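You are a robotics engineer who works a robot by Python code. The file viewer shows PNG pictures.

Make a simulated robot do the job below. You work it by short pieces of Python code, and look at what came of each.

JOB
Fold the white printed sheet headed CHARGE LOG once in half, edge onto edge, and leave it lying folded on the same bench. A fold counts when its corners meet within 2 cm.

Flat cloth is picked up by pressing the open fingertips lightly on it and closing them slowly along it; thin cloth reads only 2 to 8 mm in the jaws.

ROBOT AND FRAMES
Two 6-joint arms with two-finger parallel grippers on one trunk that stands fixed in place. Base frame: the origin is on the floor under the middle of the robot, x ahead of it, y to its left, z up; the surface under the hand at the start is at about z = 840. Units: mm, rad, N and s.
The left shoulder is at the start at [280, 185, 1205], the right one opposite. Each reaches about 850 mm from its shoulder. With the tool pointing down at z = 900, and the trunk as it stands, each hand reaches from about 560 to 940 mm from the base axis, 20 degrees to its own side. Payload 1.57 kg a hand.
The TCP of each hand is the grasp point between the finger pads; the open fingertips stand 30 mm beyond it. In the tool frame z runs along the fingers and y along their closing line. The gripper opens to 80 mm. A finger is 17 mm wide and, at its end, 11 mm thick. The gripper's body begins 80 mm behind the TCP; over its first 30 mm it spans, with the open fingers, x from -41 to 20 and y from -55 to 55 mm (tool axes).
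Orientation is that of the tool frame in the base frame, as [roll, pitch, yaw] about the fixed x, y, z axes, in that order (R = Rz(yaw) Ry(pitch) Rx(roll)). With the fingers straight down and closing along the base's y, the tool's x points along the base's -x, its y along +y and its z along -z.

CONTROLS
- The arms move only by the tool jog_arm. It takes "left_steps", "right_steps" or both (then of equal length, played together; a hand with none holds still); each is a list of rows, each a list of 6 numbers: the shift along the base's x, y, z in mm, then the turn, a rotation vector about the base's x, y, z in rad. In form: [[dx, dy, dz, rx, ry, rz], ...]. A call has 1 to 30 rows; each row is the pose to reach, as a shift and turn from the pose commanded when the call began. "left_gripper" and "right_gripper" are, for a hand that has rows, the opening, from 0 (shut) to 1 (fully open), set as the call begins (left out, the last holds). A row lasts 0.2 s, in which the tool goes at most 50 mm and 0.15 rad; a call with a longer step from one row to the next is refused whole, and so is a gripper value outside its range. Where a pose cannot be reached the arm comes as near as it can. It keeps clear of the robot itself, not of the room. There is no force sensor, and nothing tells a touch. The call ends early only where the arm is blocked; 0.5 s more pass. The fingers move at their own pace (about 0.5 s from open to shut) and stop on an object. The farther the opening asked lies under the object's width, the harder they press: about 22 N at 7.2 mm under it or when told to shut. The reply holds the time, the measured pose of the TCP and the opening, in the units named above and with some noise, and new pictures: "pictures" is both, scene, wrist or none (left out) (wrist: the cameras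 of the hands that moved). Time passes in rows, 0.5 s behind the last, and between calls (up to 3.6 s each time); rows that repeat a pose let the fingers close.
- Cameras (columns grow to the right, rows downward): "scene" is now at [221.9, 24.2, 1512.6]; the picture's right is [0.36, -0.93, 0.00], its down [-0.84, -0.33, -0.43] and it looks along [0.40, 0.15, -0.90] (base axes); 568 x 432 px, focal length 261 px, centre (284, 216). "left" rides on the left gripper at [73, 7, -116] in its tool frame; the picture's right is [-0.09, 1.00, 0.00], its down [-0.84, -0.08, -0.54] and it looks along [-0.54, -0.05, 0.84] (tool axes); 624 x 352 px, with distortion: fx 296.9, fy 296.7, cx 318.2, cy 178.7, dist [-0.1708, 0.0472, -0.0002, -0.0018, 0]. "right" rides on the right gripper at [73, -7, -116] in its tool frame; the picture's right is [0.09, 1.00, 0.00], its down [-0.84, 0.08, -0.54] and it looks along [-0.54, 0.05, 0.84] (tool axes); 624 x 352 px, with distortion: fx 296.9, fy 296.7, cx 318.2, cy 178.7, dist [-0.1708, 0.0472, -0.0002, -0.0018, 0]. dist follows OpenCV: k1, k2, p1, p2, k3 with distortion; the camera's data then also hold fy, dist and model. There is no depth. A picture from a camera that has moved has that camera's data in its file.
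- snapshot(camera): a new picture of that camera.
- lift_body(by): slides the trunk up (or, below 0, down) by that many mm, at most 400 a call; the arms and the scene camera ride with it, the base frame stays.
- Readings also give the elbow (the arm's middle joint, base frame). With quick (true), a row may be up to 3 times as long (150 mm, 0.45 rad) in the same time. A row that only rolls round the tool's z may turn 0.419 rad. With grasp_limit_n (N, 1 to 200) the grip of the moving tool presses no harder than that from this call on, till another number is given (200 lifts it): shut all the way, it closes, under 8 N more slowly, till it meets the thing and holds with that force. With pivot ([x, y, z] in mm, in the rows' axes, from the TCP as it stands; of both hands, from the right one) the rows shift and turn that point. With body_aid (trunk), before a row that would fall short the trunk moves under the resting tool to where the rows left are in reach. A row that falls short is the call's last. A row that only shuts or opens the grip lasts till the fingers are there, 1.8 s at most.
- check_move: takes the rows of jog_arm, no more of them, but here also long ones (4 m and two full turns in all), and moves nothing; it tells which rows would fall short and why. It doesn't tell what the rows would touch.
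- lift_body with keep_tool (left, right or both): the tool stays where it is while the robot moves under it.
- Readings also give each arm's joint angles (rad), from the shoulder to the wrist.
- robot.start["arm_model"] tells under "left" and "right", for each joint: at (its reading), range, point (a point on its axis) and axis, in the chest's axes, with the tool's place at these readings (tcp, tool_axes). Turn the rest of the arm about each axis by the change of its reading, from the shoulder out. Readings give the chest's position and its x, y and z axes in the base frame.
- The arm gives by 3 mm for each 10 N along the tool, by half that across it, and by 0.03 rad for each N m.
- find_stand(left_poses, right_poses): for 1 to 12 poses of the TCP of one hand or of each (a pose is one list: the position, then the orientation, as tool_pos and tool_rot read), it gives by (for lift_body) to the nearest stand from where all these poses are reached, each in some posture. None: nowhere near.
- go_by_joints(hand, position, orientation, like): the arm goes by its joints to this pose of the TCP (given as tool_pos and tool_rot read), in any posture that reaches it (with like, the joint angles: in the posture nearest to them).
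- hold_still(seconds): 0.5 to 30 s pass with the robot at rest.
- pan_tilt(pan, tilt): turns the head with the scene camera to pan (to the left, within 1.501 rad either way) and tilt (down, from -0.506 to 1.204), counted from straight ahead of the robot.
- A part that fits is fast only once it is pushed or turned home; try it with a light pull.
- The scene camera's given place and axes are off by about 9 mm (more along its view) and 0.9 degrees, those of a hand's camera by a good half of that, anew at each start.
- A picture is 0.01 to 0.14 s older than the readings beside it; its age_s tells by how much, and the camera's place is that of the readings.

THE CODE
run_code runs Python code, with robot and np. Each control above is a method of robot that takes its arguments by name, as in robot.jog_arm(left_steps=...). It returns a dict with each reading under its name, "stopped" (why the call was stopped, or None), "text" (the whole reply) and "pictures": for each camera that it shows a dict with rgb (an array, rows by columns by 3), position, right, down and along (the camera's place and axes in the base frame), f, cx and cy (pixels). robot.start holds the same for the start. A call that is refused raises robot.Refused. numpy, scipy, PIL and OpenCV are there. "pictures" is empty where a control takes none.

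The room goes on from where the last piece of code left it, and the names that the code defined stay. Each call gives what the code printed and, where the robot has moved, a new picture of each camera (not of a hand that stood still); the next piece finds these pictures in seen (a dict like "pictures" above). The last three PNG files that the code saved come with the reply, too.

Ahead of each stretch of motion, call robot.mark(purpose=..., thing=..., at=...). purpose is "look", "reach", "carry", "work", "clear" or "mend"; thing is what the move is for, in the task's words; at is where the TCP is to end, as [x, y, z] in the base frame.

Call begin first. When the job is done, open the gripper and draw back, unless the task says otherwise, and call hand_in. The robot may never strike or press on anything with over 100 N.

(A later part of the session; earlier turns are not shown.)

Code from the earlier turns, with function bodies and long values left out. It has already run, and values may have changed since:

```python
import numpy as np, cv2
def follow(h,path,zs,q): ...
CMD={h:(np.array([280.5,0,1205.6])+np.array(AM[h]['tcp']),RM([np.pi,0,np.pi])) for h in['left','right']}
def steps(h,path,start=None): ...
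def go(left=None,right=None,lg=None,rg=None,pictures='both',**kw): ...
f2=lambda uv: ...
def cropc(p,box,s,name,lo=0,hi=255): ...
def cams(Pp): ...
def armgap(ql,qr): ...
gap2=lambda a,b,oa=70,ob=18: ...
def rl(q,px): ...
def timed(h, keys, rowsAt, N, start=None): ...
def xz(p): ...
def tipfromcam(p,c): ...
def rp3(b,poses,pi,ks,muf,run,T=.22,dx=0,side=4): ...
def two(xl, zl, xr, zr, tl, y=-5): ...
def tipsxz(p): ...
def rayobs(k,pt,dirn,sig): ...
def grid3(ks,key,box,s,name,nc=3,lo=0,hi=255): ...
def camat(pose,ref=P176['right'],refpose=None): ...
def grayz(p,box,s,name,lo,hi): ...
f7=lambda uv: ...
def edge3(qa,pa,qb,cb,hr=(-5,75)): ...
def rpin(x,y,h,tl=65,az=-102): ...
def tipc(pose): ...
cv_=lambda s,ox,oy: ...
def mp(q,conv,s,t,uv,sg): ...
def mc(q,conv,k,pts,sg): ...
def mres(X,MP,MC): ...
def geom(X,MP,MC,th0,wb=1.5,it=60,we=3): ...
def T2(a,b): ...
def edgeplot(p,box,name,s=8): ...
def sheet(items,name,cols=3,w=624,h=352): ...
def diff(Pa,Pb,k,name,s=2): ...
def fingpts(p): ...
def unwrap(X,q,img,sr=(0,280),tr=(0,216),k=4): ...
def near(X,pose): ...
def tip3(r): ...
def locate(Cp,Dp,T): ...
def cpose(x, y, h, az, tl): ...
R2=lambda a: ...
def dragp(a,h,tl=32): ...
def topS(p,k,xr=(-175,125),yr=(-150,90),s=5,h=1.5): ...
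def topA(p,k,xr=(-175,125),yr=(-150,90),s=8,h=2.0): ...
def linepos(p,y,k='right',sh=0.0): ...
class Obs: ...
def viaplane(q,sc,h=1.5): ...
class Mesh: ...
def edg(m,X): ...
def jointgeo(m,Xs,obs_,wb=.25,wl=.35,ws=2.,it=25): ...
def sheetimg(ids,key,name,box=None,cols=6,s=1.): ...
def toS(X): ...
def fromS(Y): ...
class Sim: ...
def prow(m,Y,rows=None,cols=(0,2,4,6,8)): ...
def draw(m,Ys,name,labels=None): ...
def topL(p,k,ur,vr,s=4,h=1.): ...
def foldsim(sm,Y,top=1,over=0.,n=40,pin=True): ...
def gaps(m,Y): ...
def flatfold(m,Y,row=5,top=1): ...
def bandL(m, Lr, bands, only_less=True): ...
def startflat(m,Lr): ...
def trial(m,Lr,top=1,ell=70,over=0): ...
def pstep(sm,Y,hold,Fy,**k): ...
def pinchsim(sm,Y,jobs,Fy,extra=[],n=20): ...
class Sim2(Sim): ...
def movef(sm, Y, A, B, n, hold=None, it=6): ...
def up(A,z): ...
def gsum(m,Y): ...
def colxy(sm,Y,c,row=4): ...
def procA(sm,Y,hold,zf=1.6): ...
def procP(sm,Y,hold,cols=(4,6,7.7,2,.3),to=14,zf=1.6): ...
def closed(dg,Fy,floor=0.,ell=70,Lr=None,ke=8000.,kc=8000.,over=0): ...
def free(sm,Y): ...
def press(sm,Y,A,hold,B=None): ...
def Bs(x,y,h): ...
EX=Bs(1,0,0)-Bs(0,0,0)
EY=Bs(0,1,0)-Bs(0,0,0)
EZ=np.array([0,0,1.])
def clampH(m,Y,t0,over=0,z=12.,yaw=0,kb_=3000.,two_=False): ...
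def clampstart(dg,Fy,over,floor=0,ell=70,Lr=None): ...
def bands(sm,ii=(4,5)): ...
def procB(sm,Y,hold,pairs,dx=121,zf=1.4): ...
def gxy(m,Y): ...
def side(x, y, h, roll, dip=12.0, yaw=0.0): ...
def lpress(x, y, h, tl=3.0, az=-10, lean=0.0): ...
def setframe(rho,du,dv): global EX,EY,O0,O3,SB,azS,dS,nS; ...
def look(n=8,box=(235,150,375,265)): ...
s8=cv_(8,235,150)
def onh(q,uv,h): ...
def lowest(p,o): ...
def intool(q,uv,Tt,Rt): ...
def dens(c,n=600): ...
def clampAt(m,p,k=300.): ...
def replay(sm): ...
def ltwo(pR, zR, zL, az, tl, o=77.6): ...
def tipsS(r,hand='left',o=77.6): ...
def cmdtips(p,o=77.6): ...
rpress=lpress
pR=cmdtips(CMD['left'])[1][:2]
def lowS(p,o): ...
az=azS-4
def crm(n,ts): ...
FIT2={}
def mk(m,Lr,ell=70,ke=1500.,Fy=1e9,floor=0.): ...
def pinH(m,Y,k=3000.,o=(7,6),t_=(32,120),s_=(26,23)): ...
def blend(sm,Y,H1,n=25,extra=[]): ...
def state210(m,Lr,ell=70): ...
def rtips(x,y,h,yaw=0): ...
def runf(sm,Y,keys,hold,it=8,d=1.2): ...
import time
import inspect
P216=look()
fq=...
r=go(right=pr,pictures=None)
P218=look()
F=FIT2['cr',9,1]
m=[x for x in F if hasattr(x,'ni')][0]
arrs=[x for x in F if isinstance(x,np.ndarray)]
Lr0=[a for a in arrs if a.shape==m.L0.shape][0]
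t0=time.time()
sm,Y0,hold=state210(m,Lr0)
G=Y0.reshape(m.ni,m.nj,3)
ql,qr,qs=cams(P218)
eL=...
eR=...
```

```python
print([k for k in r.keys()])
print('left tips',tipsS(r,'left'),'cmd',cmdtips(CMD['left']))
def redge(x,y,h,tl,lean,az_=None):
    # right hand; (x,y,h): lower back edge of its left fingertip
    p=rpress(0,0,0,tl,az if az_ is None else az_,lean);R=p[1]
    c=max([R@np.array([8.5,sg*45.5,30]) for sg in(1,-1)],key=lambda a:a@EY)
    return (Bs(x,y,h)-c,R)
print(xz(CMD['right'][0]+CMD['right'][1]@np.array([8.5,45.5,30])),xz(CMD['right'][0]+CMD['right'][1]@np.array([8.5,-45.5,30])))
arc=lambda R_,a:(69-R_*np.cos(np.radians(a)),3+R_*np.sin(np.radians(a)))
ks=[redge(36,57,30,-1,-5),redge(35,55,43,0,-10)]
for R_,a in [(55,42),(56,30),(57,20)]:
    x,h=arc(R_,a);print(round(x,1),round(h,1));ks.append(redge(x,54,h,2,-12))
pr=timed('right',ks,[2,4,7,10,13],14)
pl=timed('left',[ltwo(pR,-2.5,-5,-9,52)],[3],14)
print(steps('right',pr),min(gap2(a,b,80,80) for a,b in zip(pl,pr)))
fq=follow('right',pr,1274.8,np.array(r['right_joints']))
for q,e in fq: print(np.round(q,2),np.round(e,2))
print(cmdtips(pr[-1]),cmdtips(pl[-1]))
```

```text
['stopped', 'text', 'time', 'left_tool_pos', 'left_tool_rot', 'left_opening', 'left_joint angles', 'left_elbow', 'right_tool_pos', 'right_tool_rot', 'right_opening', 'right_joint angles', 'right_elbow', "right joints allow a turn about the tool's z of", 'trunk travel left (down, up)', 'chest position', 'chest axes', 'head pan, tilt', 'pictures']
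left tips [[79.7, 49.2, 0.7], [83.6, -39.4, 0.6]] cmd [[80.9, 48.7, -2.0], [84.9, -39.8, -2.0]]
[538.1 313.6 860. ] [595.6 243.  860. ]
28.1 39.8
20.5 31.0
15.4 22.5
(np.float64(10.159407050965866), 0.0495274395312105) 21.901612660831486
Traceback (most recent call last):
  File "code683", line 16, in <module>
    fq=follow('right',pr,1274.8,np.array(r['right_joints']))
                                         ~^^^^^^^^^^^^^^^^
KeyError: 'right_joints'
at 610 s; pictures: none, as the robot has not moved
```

```python
toS=lambda p:np.round(np.array([EX,EY,EZ])@(np.array(p)-Bs(0,0,0)),1)
print(toS(CMD['right'][0]+CMD['right'][1]@np.array([8.5,45.5,30])),toS(CMD['right'][0]+CMD['right'][1]@np.array([8.5,-45.5,30])))
fq=follow('right',pr,1274.8,np.array(r['right_joint angles']))
for (q,e),p in zip(fq,pr): print(np.round(q,2),np.round(e,2),toS(p[0]+p[1]@np.array([8.5,45.5,30])),toS(p[0]+p[1]@np.array([8.5,-45.5,30])),round(armgap(r['left_joint angles'],q)))
print(cmdtips(pr[-1]),cmdtips(pl[-1]))
```

```text
[30.7 61.  19.7] [ 24.4 -29.8  19.7]
[-0.81  1.09  0.    1.81 -0.22  0.24  0.53] 0.0 [34.4 58.6 24.5] [ 28.1 -32.1  28.5] 117
[-0.83  1.08  0.    1.79 -0.31  0.3   0.64] 0.0 [36. 57. 30.] [ 29.7 -33.4  37.9] 109
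[-0.85  1.06  0.    1.78 -0.39  0.36  0.74] 0.0 [35.8 55.8 38.1] [ 29.4 -34.1  50.5] 99
[-0.87  1.05  0.    1.77 -0.43  0.41  0.79] 0.0 [35. 55. 43.] [ 28.7 -34.4  58.8] 91
[-0.88  1.06  0.    1.75 -0.42  0.44  0.79] 0.0 [33.3 54.6 42.1] [ 26.9 -34.5  59.5] 88
[-0.88  1.06  0.    1.74 -0.42  0.46  0.79] 0.0 [30.7 54.2 41. ] [ 24.3 -34.7  59.4] 86
[-0.88  1.07  0.    1.74 -0.42  0.47  0.79] 0.0 [28.1 54.  39.8] [ 21.8 -34.8  58.7] 86
[-0.89  1.07  0.    1.75 -0.42  0.46  0.8 ] 0.0 [25.6 54.  37.7] [ 19.3 -34.8  56.5] 86
[-0.89  1.07  0.    1.76 -0.43  0.45  0.82] 0.0 [22.9 54.  34.3] [ 16.5 -34.8  53.2] 88
[-0.89  1.08  0.    1.76 -0.44  0.44  0.83] 0.0 [20.5 54.  31. ] [ 14.2 -34.8  49.9] 89
[-0.89  1.09  0.    1.77 -0.45  0.43  0.84] 0.0 [18.6 54.  28.1] [ 12.2 -34.8  47. ] 89
[-0.89  1.09  0.    1.77 -0.46  0.42  0.85] 0.0 [16.9 54.  25.3] [ 10.5 -34.8  44.2] 90
[-0.89  1.1   0.    1.77 -0.47  0.41  0.86] 0.0 [15.4 54.  22.5] [  9.1 -34.8  41.4] 91
[-0.89  1.1   0.    1.77 -0.47  0.41  0.86] 0.0 [15.4 54.  22.5] [  9.1 -34.8  41.4] 91
[[32.3, 51.5, 22.4], [26.1, -34.9, 40.8]] [[80.9, 48.7, -5.0], [84.9, -39.8, -2.5]]
at 610 s; pictures: none, as the robot has not moved
```

```python
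robot.mark(purpose='work',thing='left part of the fold of the CHARGE LOG sheet',at=[float(v) for v in pr[-1][0]])
r=go(left=pl,right=pr,pictures=None)
P219=look();print(tipsS(r,'right'),tipsS(r,'left'))
```

```text
t 613.7 stopped None chest [278.9, 0.1, 1274.8]
left tip [ 30.78 -66.11   7.59] err [-1.    0.5   4.19] rot err mrad [23.43 16.03  2.86] open 79.5 q [0.099, 1.58, 0.0, 1.04, 0.403, 1.398, 0.239]
right tip [-20.53 -48.98  33.6 ] err [1.94 1.89 1.89] rot err mrad [  5.66 -10.62  -3.08] open 80.0 q [-0.892, 1.094, 0.0, 1.775, -0.468, 0.403, 0.862]
[[34.3, 54.1, 24.7], [27.7, -32.5, 42.3]] [[79.2, 49.4, 0.5], [83.5, -39.1, 1.1]]
at 614 s; pictures: scene, right, scene.png, left.png, right.png
```

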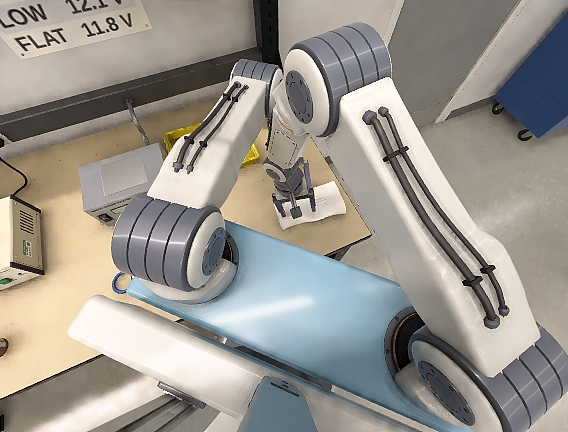

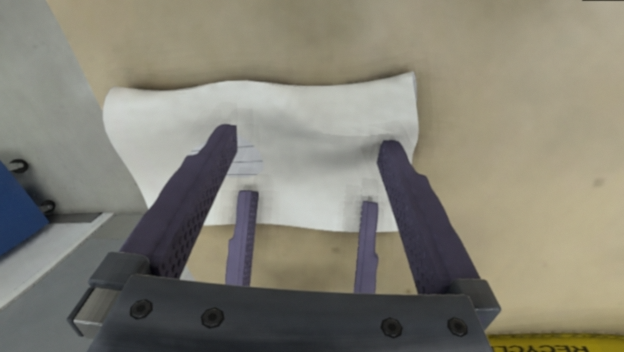

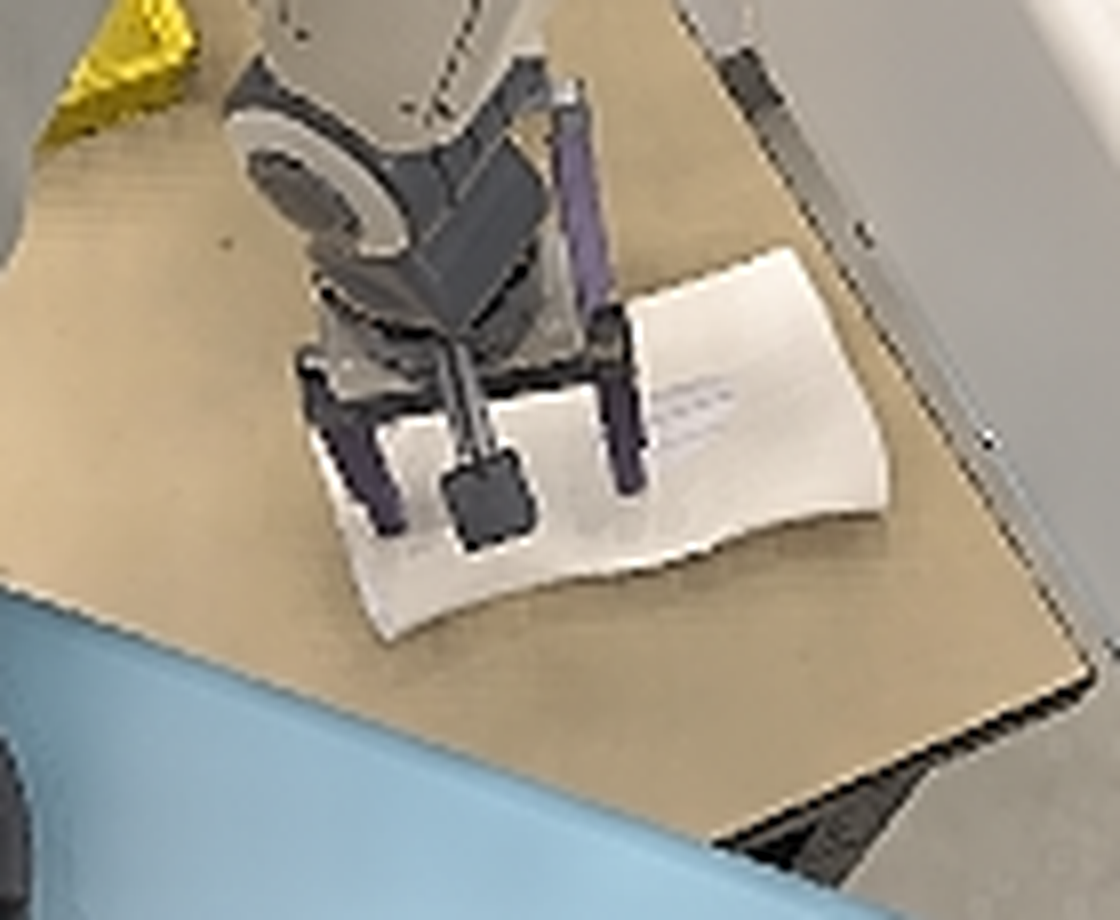

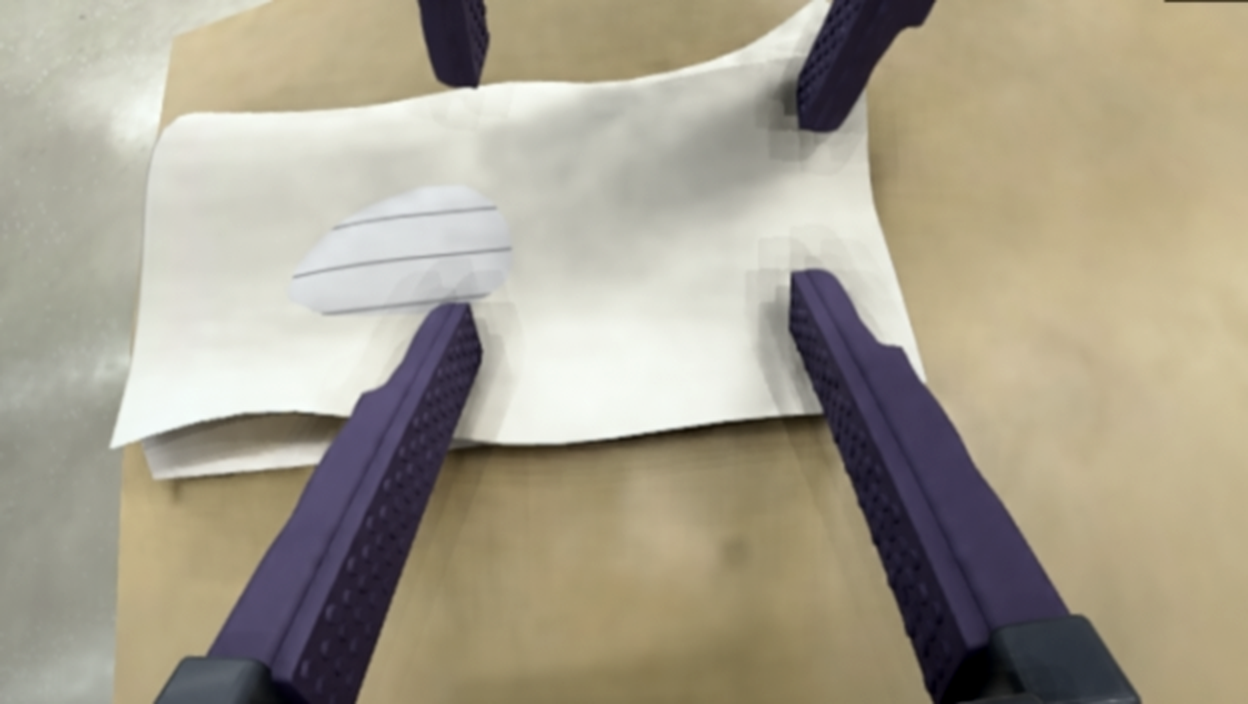

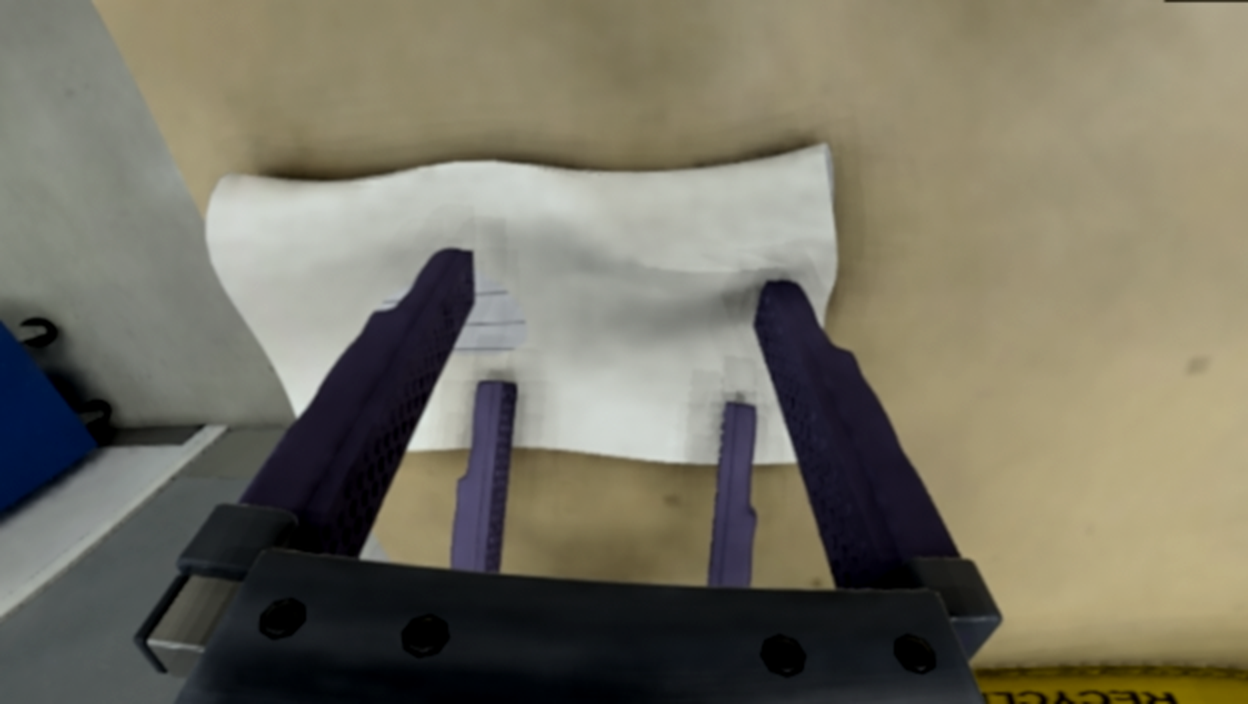

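```python
ql,qr,qs=cams(P219)
print('C',T2((ql,f2((110,448))),(qs,s8((787,247)))),'B',[np.round(onh(ql,f2((155,479)),h)).tolist() for h in (1,10,20)])
eL=[f2(p) for p in [(165,130),(185,114),(260,113),(360,107),(440,92),(520,82),(600,82),(680,68),(740,48),(780,24),(812,1)]]
eR=[f2(p) for p in [(206,230),(212,195),(228,175),(290,180),(350,179),(420,167),(480,160),(560,167),(640,171),(720,167),(780,156),(826,143),(833,190),(837,260),(826,320)]]
for p,o in zip(eL,edge3(ql,eL,qr,dens(eR),hr=(-5,80))): print('L',np.round(p),o)
print('nose L',[np.round(onh(qr,f2((826,143)),h)).tolist() for h in (5,15,25,35)],T2((qr,f2((826,143))),(qs,s8((388,643)))))
print('line ends',T2((ql,f2((497,208))),(qr,f2((508,292)))),T2((ql,f2((511,248))),(qr,f2((525,322)))))
print('far edge',[np.round(onh(ql,f2(p),3),1).tolist() for p in [(460,441),(540,444),(640,435),(822,414)]])
eL2=[f2(p) for p in [(460,440),(500,444),(560,444),(640,435),(720,422),(822,414)]]
eR2=[f2(p) for p in [(410,452),(470,448),(520,449),(600,456),(700,464),(795,463)]]
for p,o in zip(eL2,edge3(ql,eL2,qr,dens(eR2),hr=(-5,80))): print('far',np.round(p),o)
cropc(P219['scene'],(265,170,355,235),14,'s.png',130,255)
cropc(P219['right'],(300,60,440,200),7,'r.png',120,225)
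cropc(P219['left'],(40,40,280,250),5,'l.png',100,255)
```

```text
C ([113.3, -123.7, 29.9], 0.1) B [[116.0, -138.0, 1.0], [118.0, -128.0, 10.0], [119.0, -118.0, 20.0]]
L [82. 65.] [[11.8, -140.2, 30.3]]
L [92. 57.] [[3.6, -137.5, 27.9]]
L [130.  56.] [[0.2, -115.6, 19.7]]
L [180.  53.] [[-0.2, -81.3, 14.9]]
L [220.  46.] [[-4.4, -55.2, 12.5]]
L [260.  41.] [[-5.3, -28.9, 11.7]]
L [300.  41.] [[-4.3, -3.8, 9.3]]
L [340.  34.] [[-6.6, 21.4, 10.4]]
L [370.  24.] [[-10.6, 40.3, 13.3]]
L [390.  12.] [[-15.7, 53.0, 17.6]]
L [406.   0.] [[-13.5, 61.1, 27.4]]
nose L [[-16.0, 62.0, 5.0], [-18.0, 60.0, 15.0], [-20.0, 59.0, 25.0], [-22.0, 58.0, 35.0]] ([-14.1, 63.2, -5.1], 0.6)
line ends ([39.9, -35.1, 9.1], 2.0) ([52.3, -30.7, 6.9], 2.0)
far edge [[106.4, -40.1, 3.0], [107.6, -18.8, 3.0], [106.1, 6.4, 3.0], [102.8, 51.6, 3.0]]
far [230. 220.] [[108.2, -36.2, 12.5]]
far [250. 222.] [[109.0, -26.8, 10.4]]
far [280. 222.] [[109.1, -12.3, 9.1]]
far [320. 217.] [[107.5, 6.9, 9.1]]
far [360. 211.] [[105.2, 25.9, 9.6]]
far [411. 207.] [[103.7, 50.7, 7.0]]
at 614 s; pictures: s.png, r.png, l.png
```

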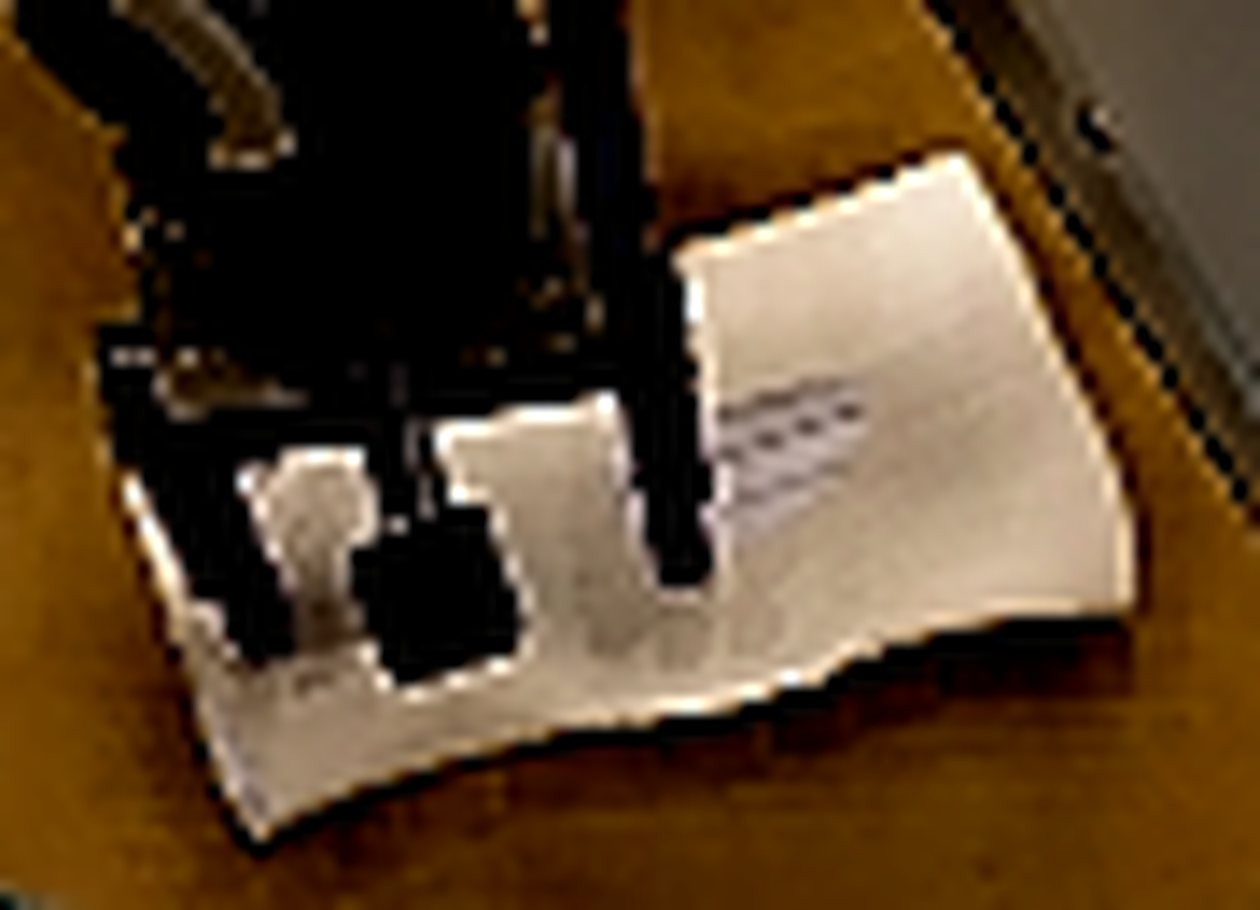

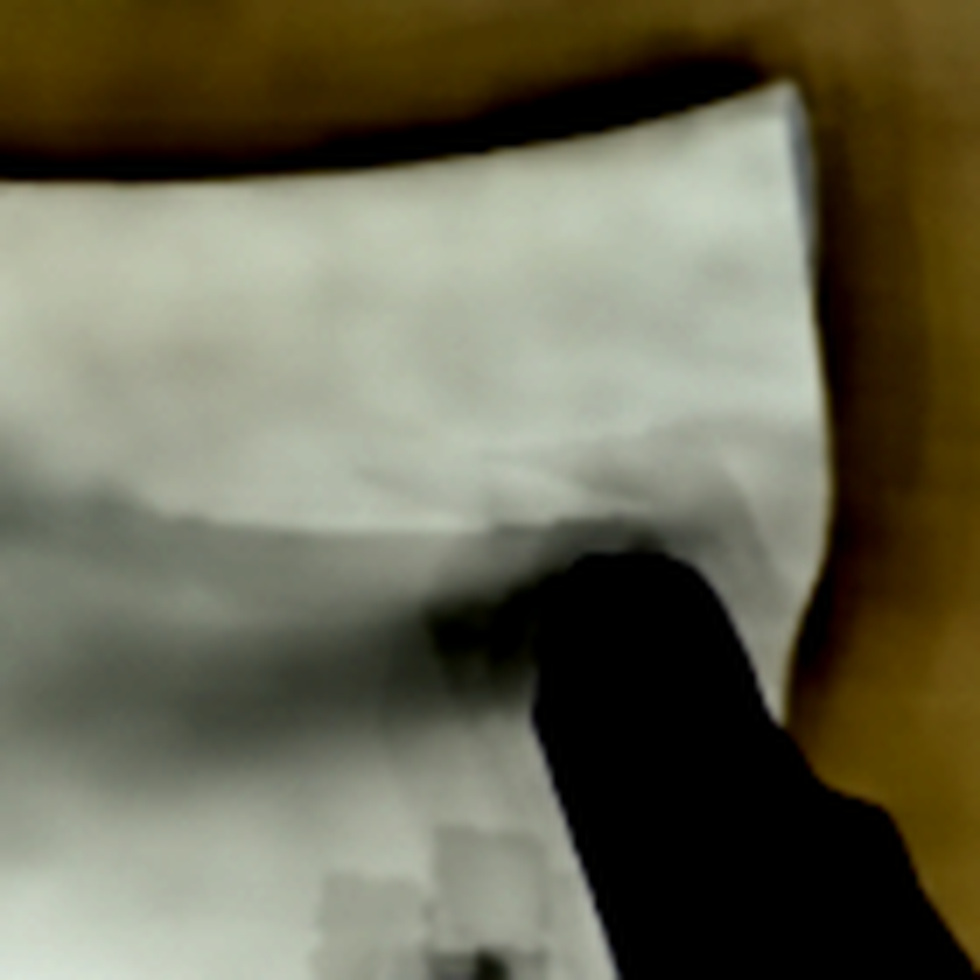

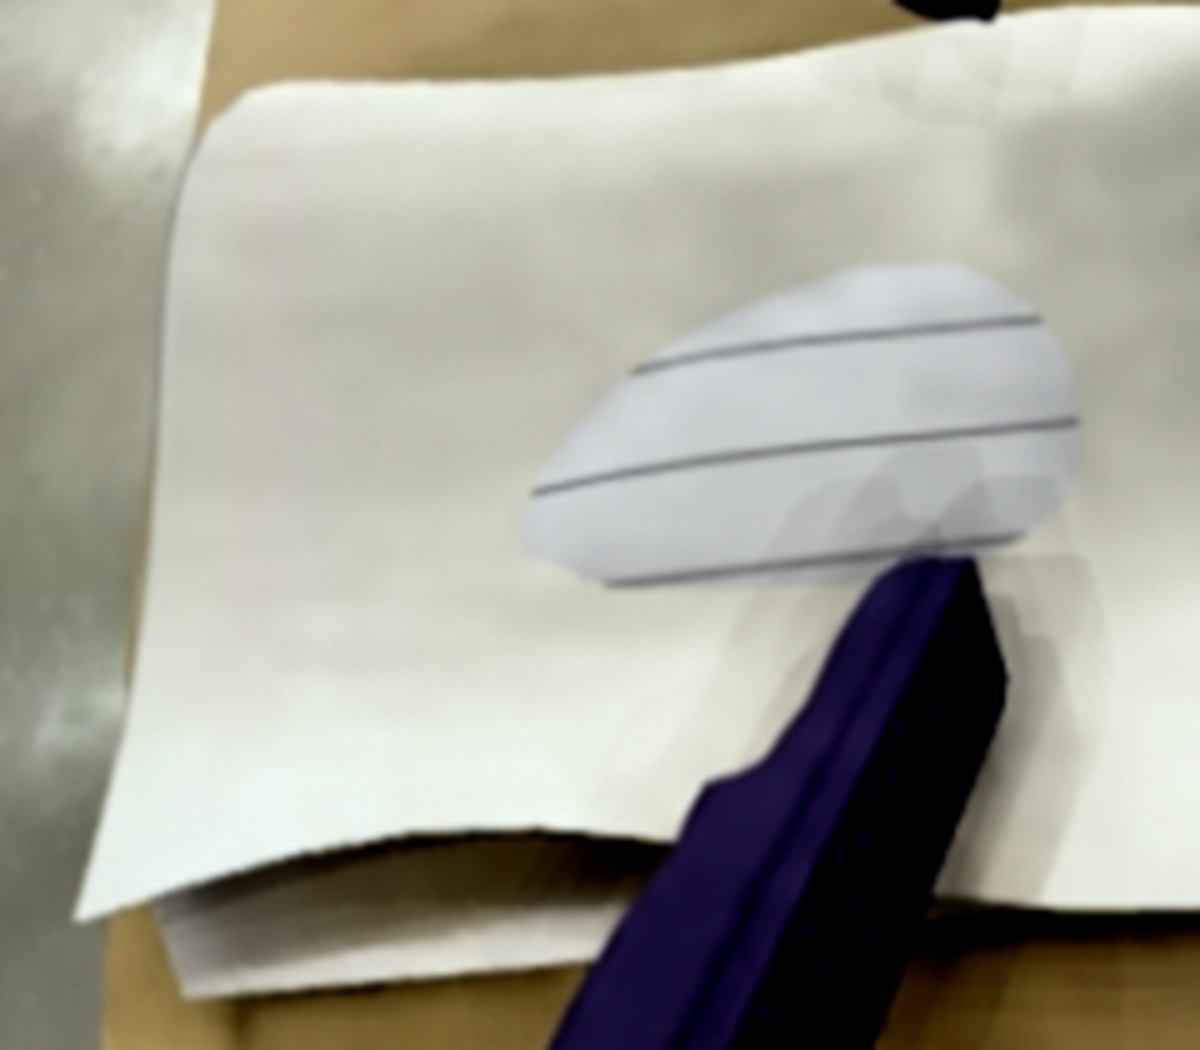

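```python
ks=[redge(13,54,15,2,-9),redge(11.5,54,7,2,-5)]
pr=timed('right',ks,[3,6],7)
print(steps('right',pr),min(gap2(CMD['left'],b,80,80) for b in pr))
robot.mark(purpose='work',thing='left part of the fold of the CHARGE LOG sheet',at=[float(v) for v in pr[-1][0]])
r=go(right=pr,pictures=None)
P220=look();print(tipsS(r,'right'),tipsS(r,'left'))
```

```text
(np.float64(3.916443189543411), 0.02530265688076306) 37.13839212898905
t 615.5 stopped None chest [278.8, 0.0, 1274.9]
left tip [ 31.07 -66.19   7.69] err [-0.71  0.37  4.29] rot err mrad [24.03 15.91  1.07] open 79.5 q [0.099, 1.58, 0.0, 1.04, 0.403, 1.398, 0.239]
right tip [-26.08 -48.86  13.91] err [0.57 1.97 3.21] rot err mrad [ 6.47 -4.64 -3.1 ] open 80.0 q [-0.822, 1.126, 0.0, 1.801, -0.246, 0.276, 0.583]
[[28.8, 53.8, 10.2], [22.3, -34.2, 17.2]] [[79.5, 49.4, 0.6], [83.7, -39.1, 1.2]]
at 615 s; pictures: scene, right, scene.png, left.png, right.png
```

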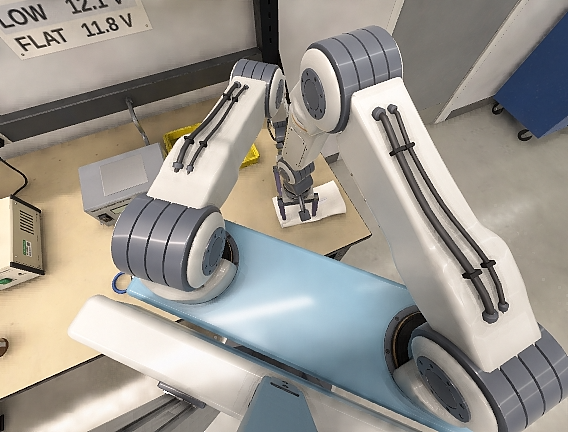

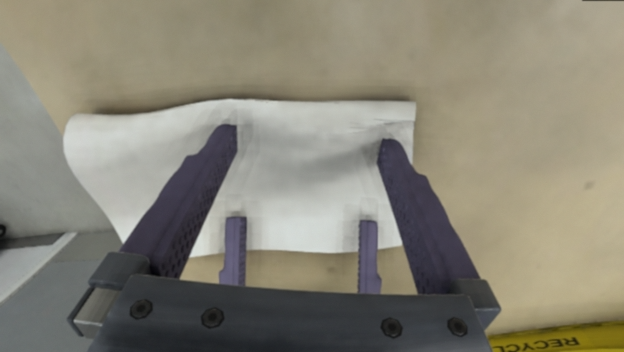

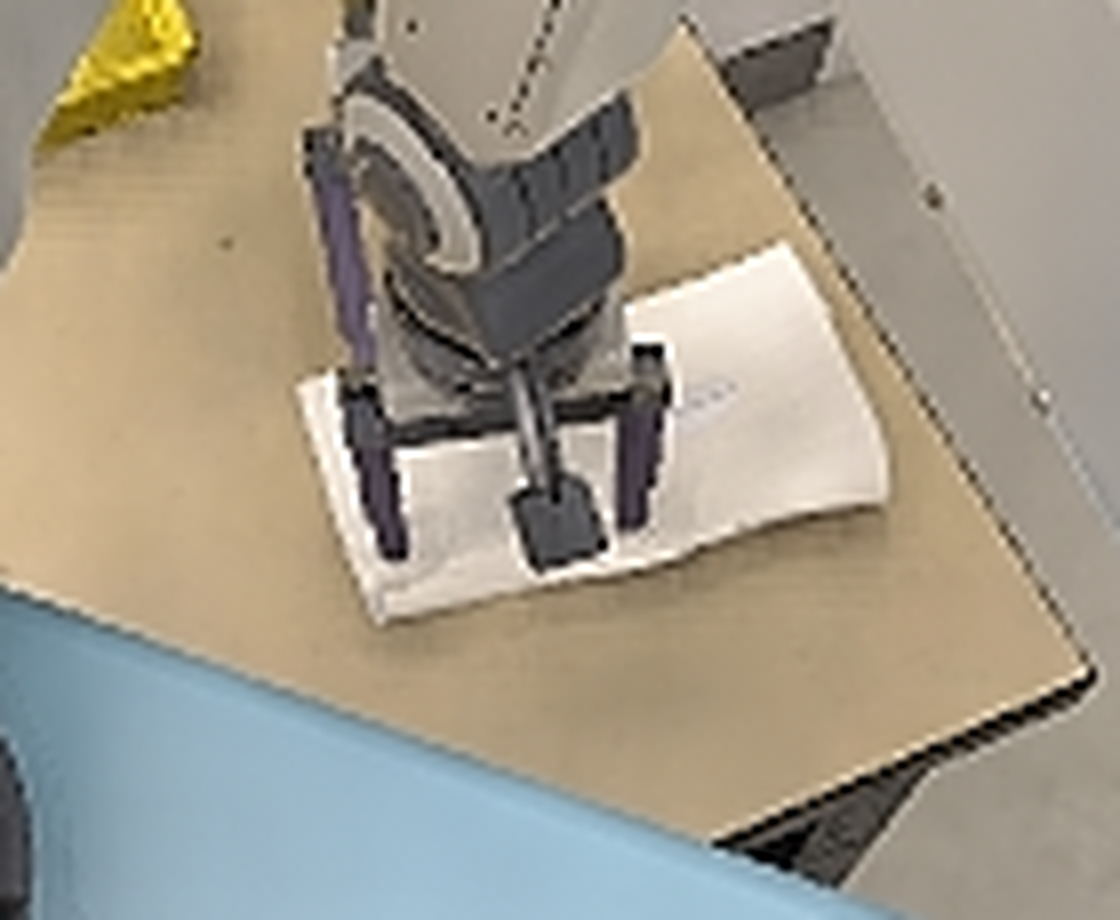

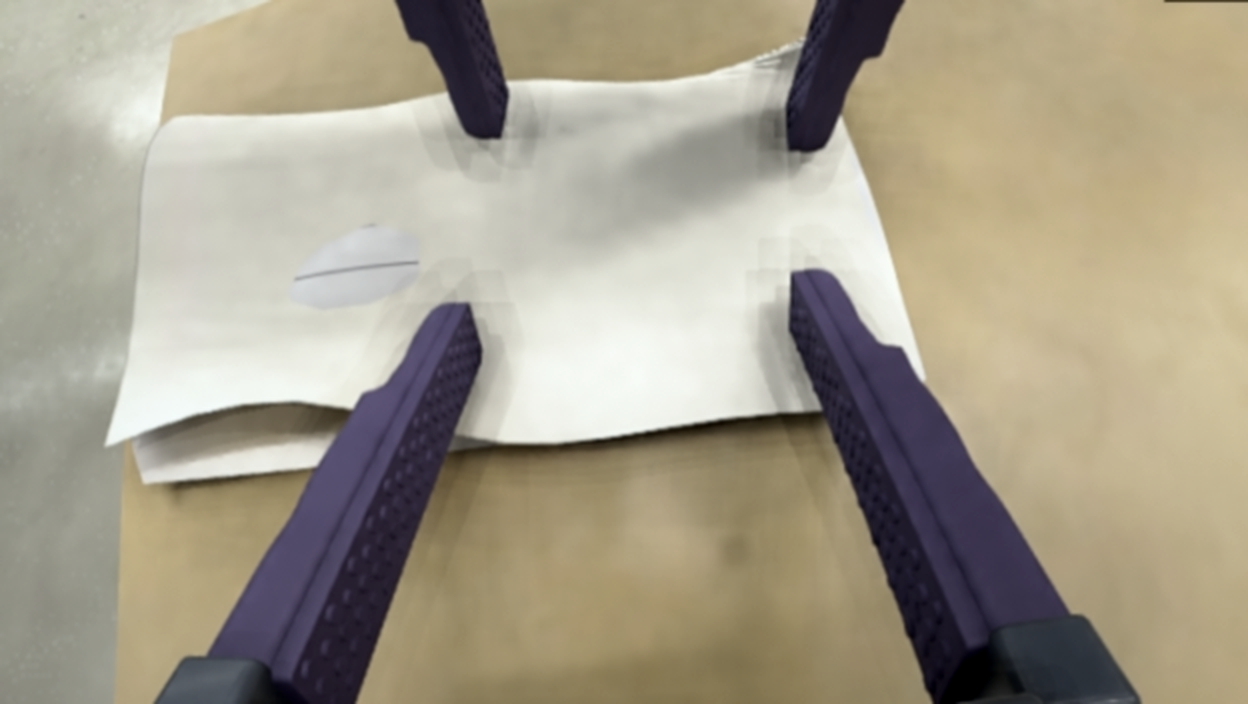

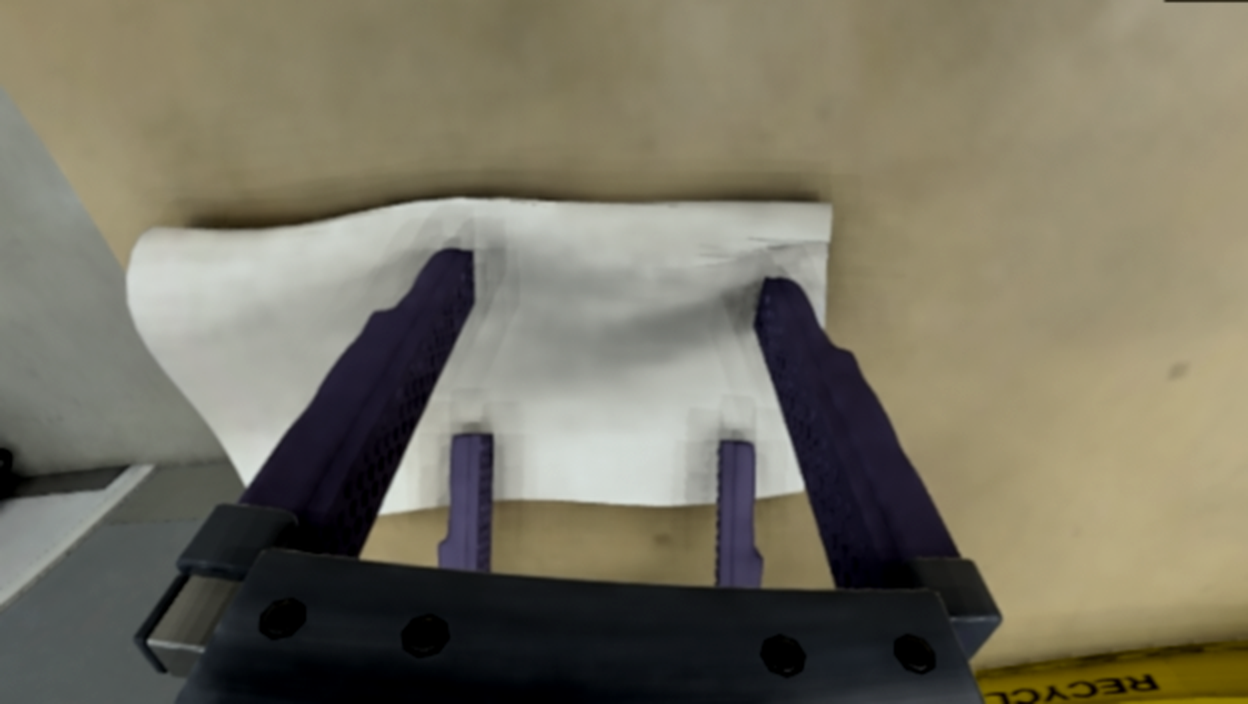

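```python
ql,qr,qs=cams(P220)
cropc(P220['right'],(320,85,430,175),10,'r.png',90,225)
cropc(P220['left'],(340,0,470,130),8,'l.png',100,255)
cropc(P220['scene'],(265,170,355,235),14,'s.png',130,255)
for p in [(832,205),(828,243),(826,330),(640,202),(460,197),(300,226),(150,229)]: print(p,[np.round(onh(qr,f2(p),h)).tolist() for h in (2,10,20,30)])
eL=[f2(p) for p in [(160,127),(178,116),(260,115),(360,108),(440,93),(520,80),(600,81),(660,80),(710,73),(760,57),(803,40)]]
eR=[f2(p) for p in [(127,290),(132,255),(150,229),(220,228),(300,225),(380,208),(460,197),(540,200),(640,202),(720,201),(832,205),(830,243),(826,330)]]
for p,o in zip(eL,edge3(ql,eL,qr,dens(eR),hr=(-5,80))): print('L',np.round(p),o)
print('C',T2((ql,f2((105,446))),(qs,s8((785,243)))),'B',[np.round(onh(ql,f2((143,484)),h)).tolist() for h in (1,10,20)])
```

```text
(832, 205) [[-5.0, 67.0, 2.0], [-8.0, 65.0, 10.0], [-10.0, 62.0, 20.0], [-13.0, 60.0, 30.0]]
(828, 243) [[6.0, 68.0, 2.0], [3.0, 66.0, 10.0], [-0.0, 63.0, 20.0], [-4.0, 60.0, 30.0]]
(826, 330) [[34.0, 72.0, 2.0], [30.0, 70.0, 10.0], [25.0, 67.0, 20.0], [20.0, 64.0, 30.0]]
(640, 202) [[-3.0, 13.0, 2.0], [-5.0, 13.0, 10.0], [-8.0, 14.0, 20.0], [-11.0, 14.0, 30.0]]
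(460, 197) [[-3.0, -40.0, 2.0], [-5.0, -37.0, 10.0], [-8.0, -33.0, 20.0], [-11.0, -29.0, 30.0]]
(300, 226) [[7.0, -95.0, 2.0], [4.0, -89.0, 10.0], [1.0, -82.0, 20.0], [-3.0, -75.0, 30.0]]
(150, 229) [[8.0, -155.0, 2.0], [6.0, -146.0, 10.0], [2.0, -136.0, 20.0], [-2.0, -125.0, 30.0]]
L [80. 63.] [[15.4, -136.5, 34.8]]
L [89. 58.] [[8.8, -134.8, 31.9]]
L [130.  57.] [[1.7, -115.1, 20.0]]
L [180.  54.] [[1.2, -80.8, 15.5]]
L [220.  46.] [[-3.2, -54.9, 12.8]]
L [260.  40.] [[-5.5, -28.9, 12.0]]
L [300.  40.] [[-4.6, -3.8, 9.1]]
L [330.  40.] [[-4.5, 14.9, 7.5]]
L [355.  36.] [[-5.9, 30.7, 7.8]]
L [380.  28.] [[-7.5, 46.2, 11.7]]
L [401.  20.] [[-9.2, 59.2, 16.2]]
C ([113.5, -122.5, 32.5], 0.1) B [[118.0, -143.0, 1.0], [120.0, -133.0, 10.0], [121.0, -122.0, 20.0]]
at 615 s; pictures: r.png, l.png, s.png
```

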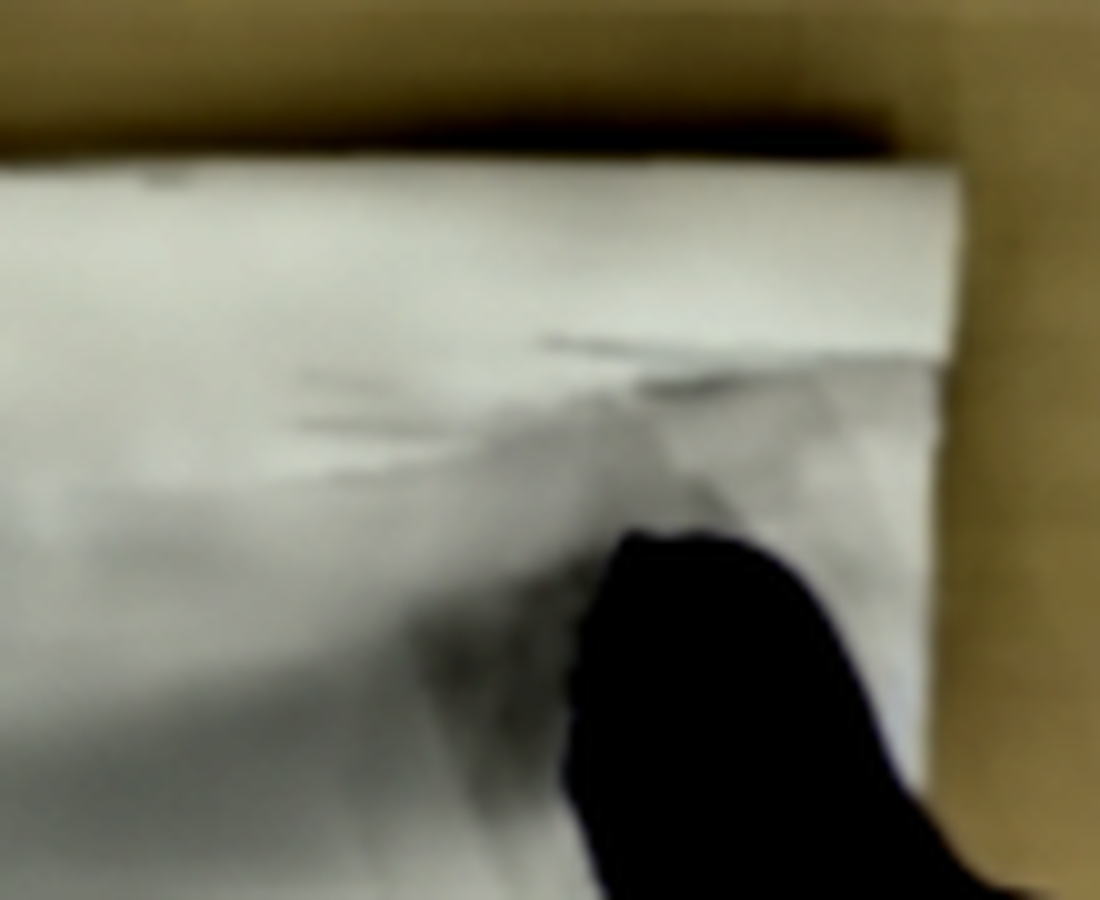

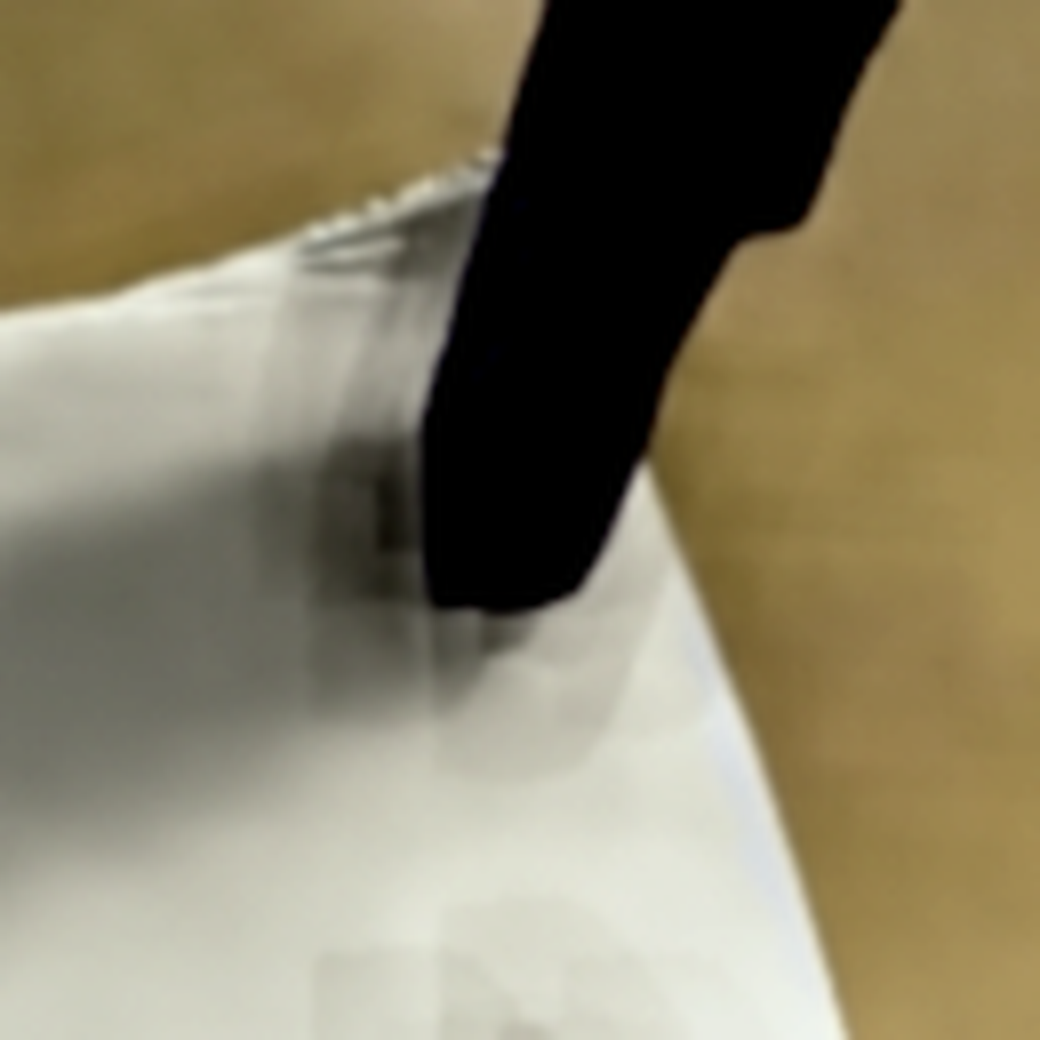

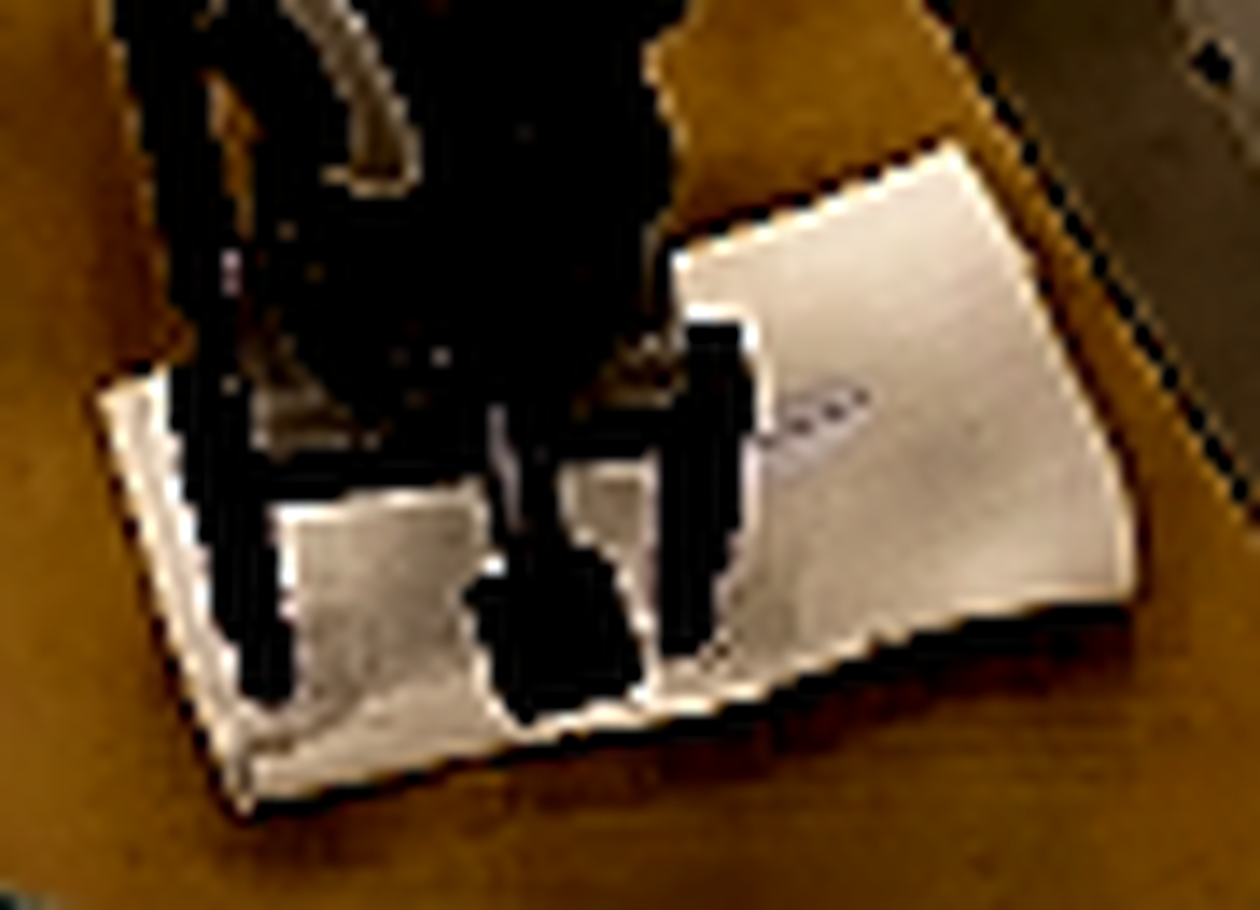

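```python
ks=[redge(9,54,2,1,-2),redge(8,54,-3.5,0,0)]
pr=timed('right',ks,[2,5],7)
print(steps('right',pr),min(gap2(CMD['left'],b,80,80) for b in pr))
robot.mark(purpose='work',thing='left part of the fold of the CHARGE LOG sheet',at=[float(v) for v in pr[-1][0]])
r=go(right=pr,pictures=None)
P221=look();print(tipsS(r,'right'),tipsS(r,'left'))
```

```text
(np.float64(4.382641057721931), 0.030874502465197833) 40.36964330501951
t 617.1 stopped None chest [279.3, 0.6, 1275.4]
left tip [ 31.18 -66.3    7.65] err [-0.64  0.3   4.29] rot err mrad [24.87 13.77  3.51] open 79.8 q [0.099, 1.58, 0.0, 1.038, 0.405, 1.396, 0.241]
right tip [-28.37 -50.93   0.8 ] err [ 1.79 -0.46  4.3 ] rot err mrad [ 0.03 -2.09 -1.67] open 79.7 q [-0.775, 1.141, 0.0, 1.85, 0.007, 0.145, 0.288]
[[9.9, 52.7, 0.8], [3.6, -35.6, 0.8]] [[79.6, 49.3, 0.6], [83.9, -39.2, 1.1]]
at 617 s; pictures: scene, right, scene.png, left.png, right.png
```

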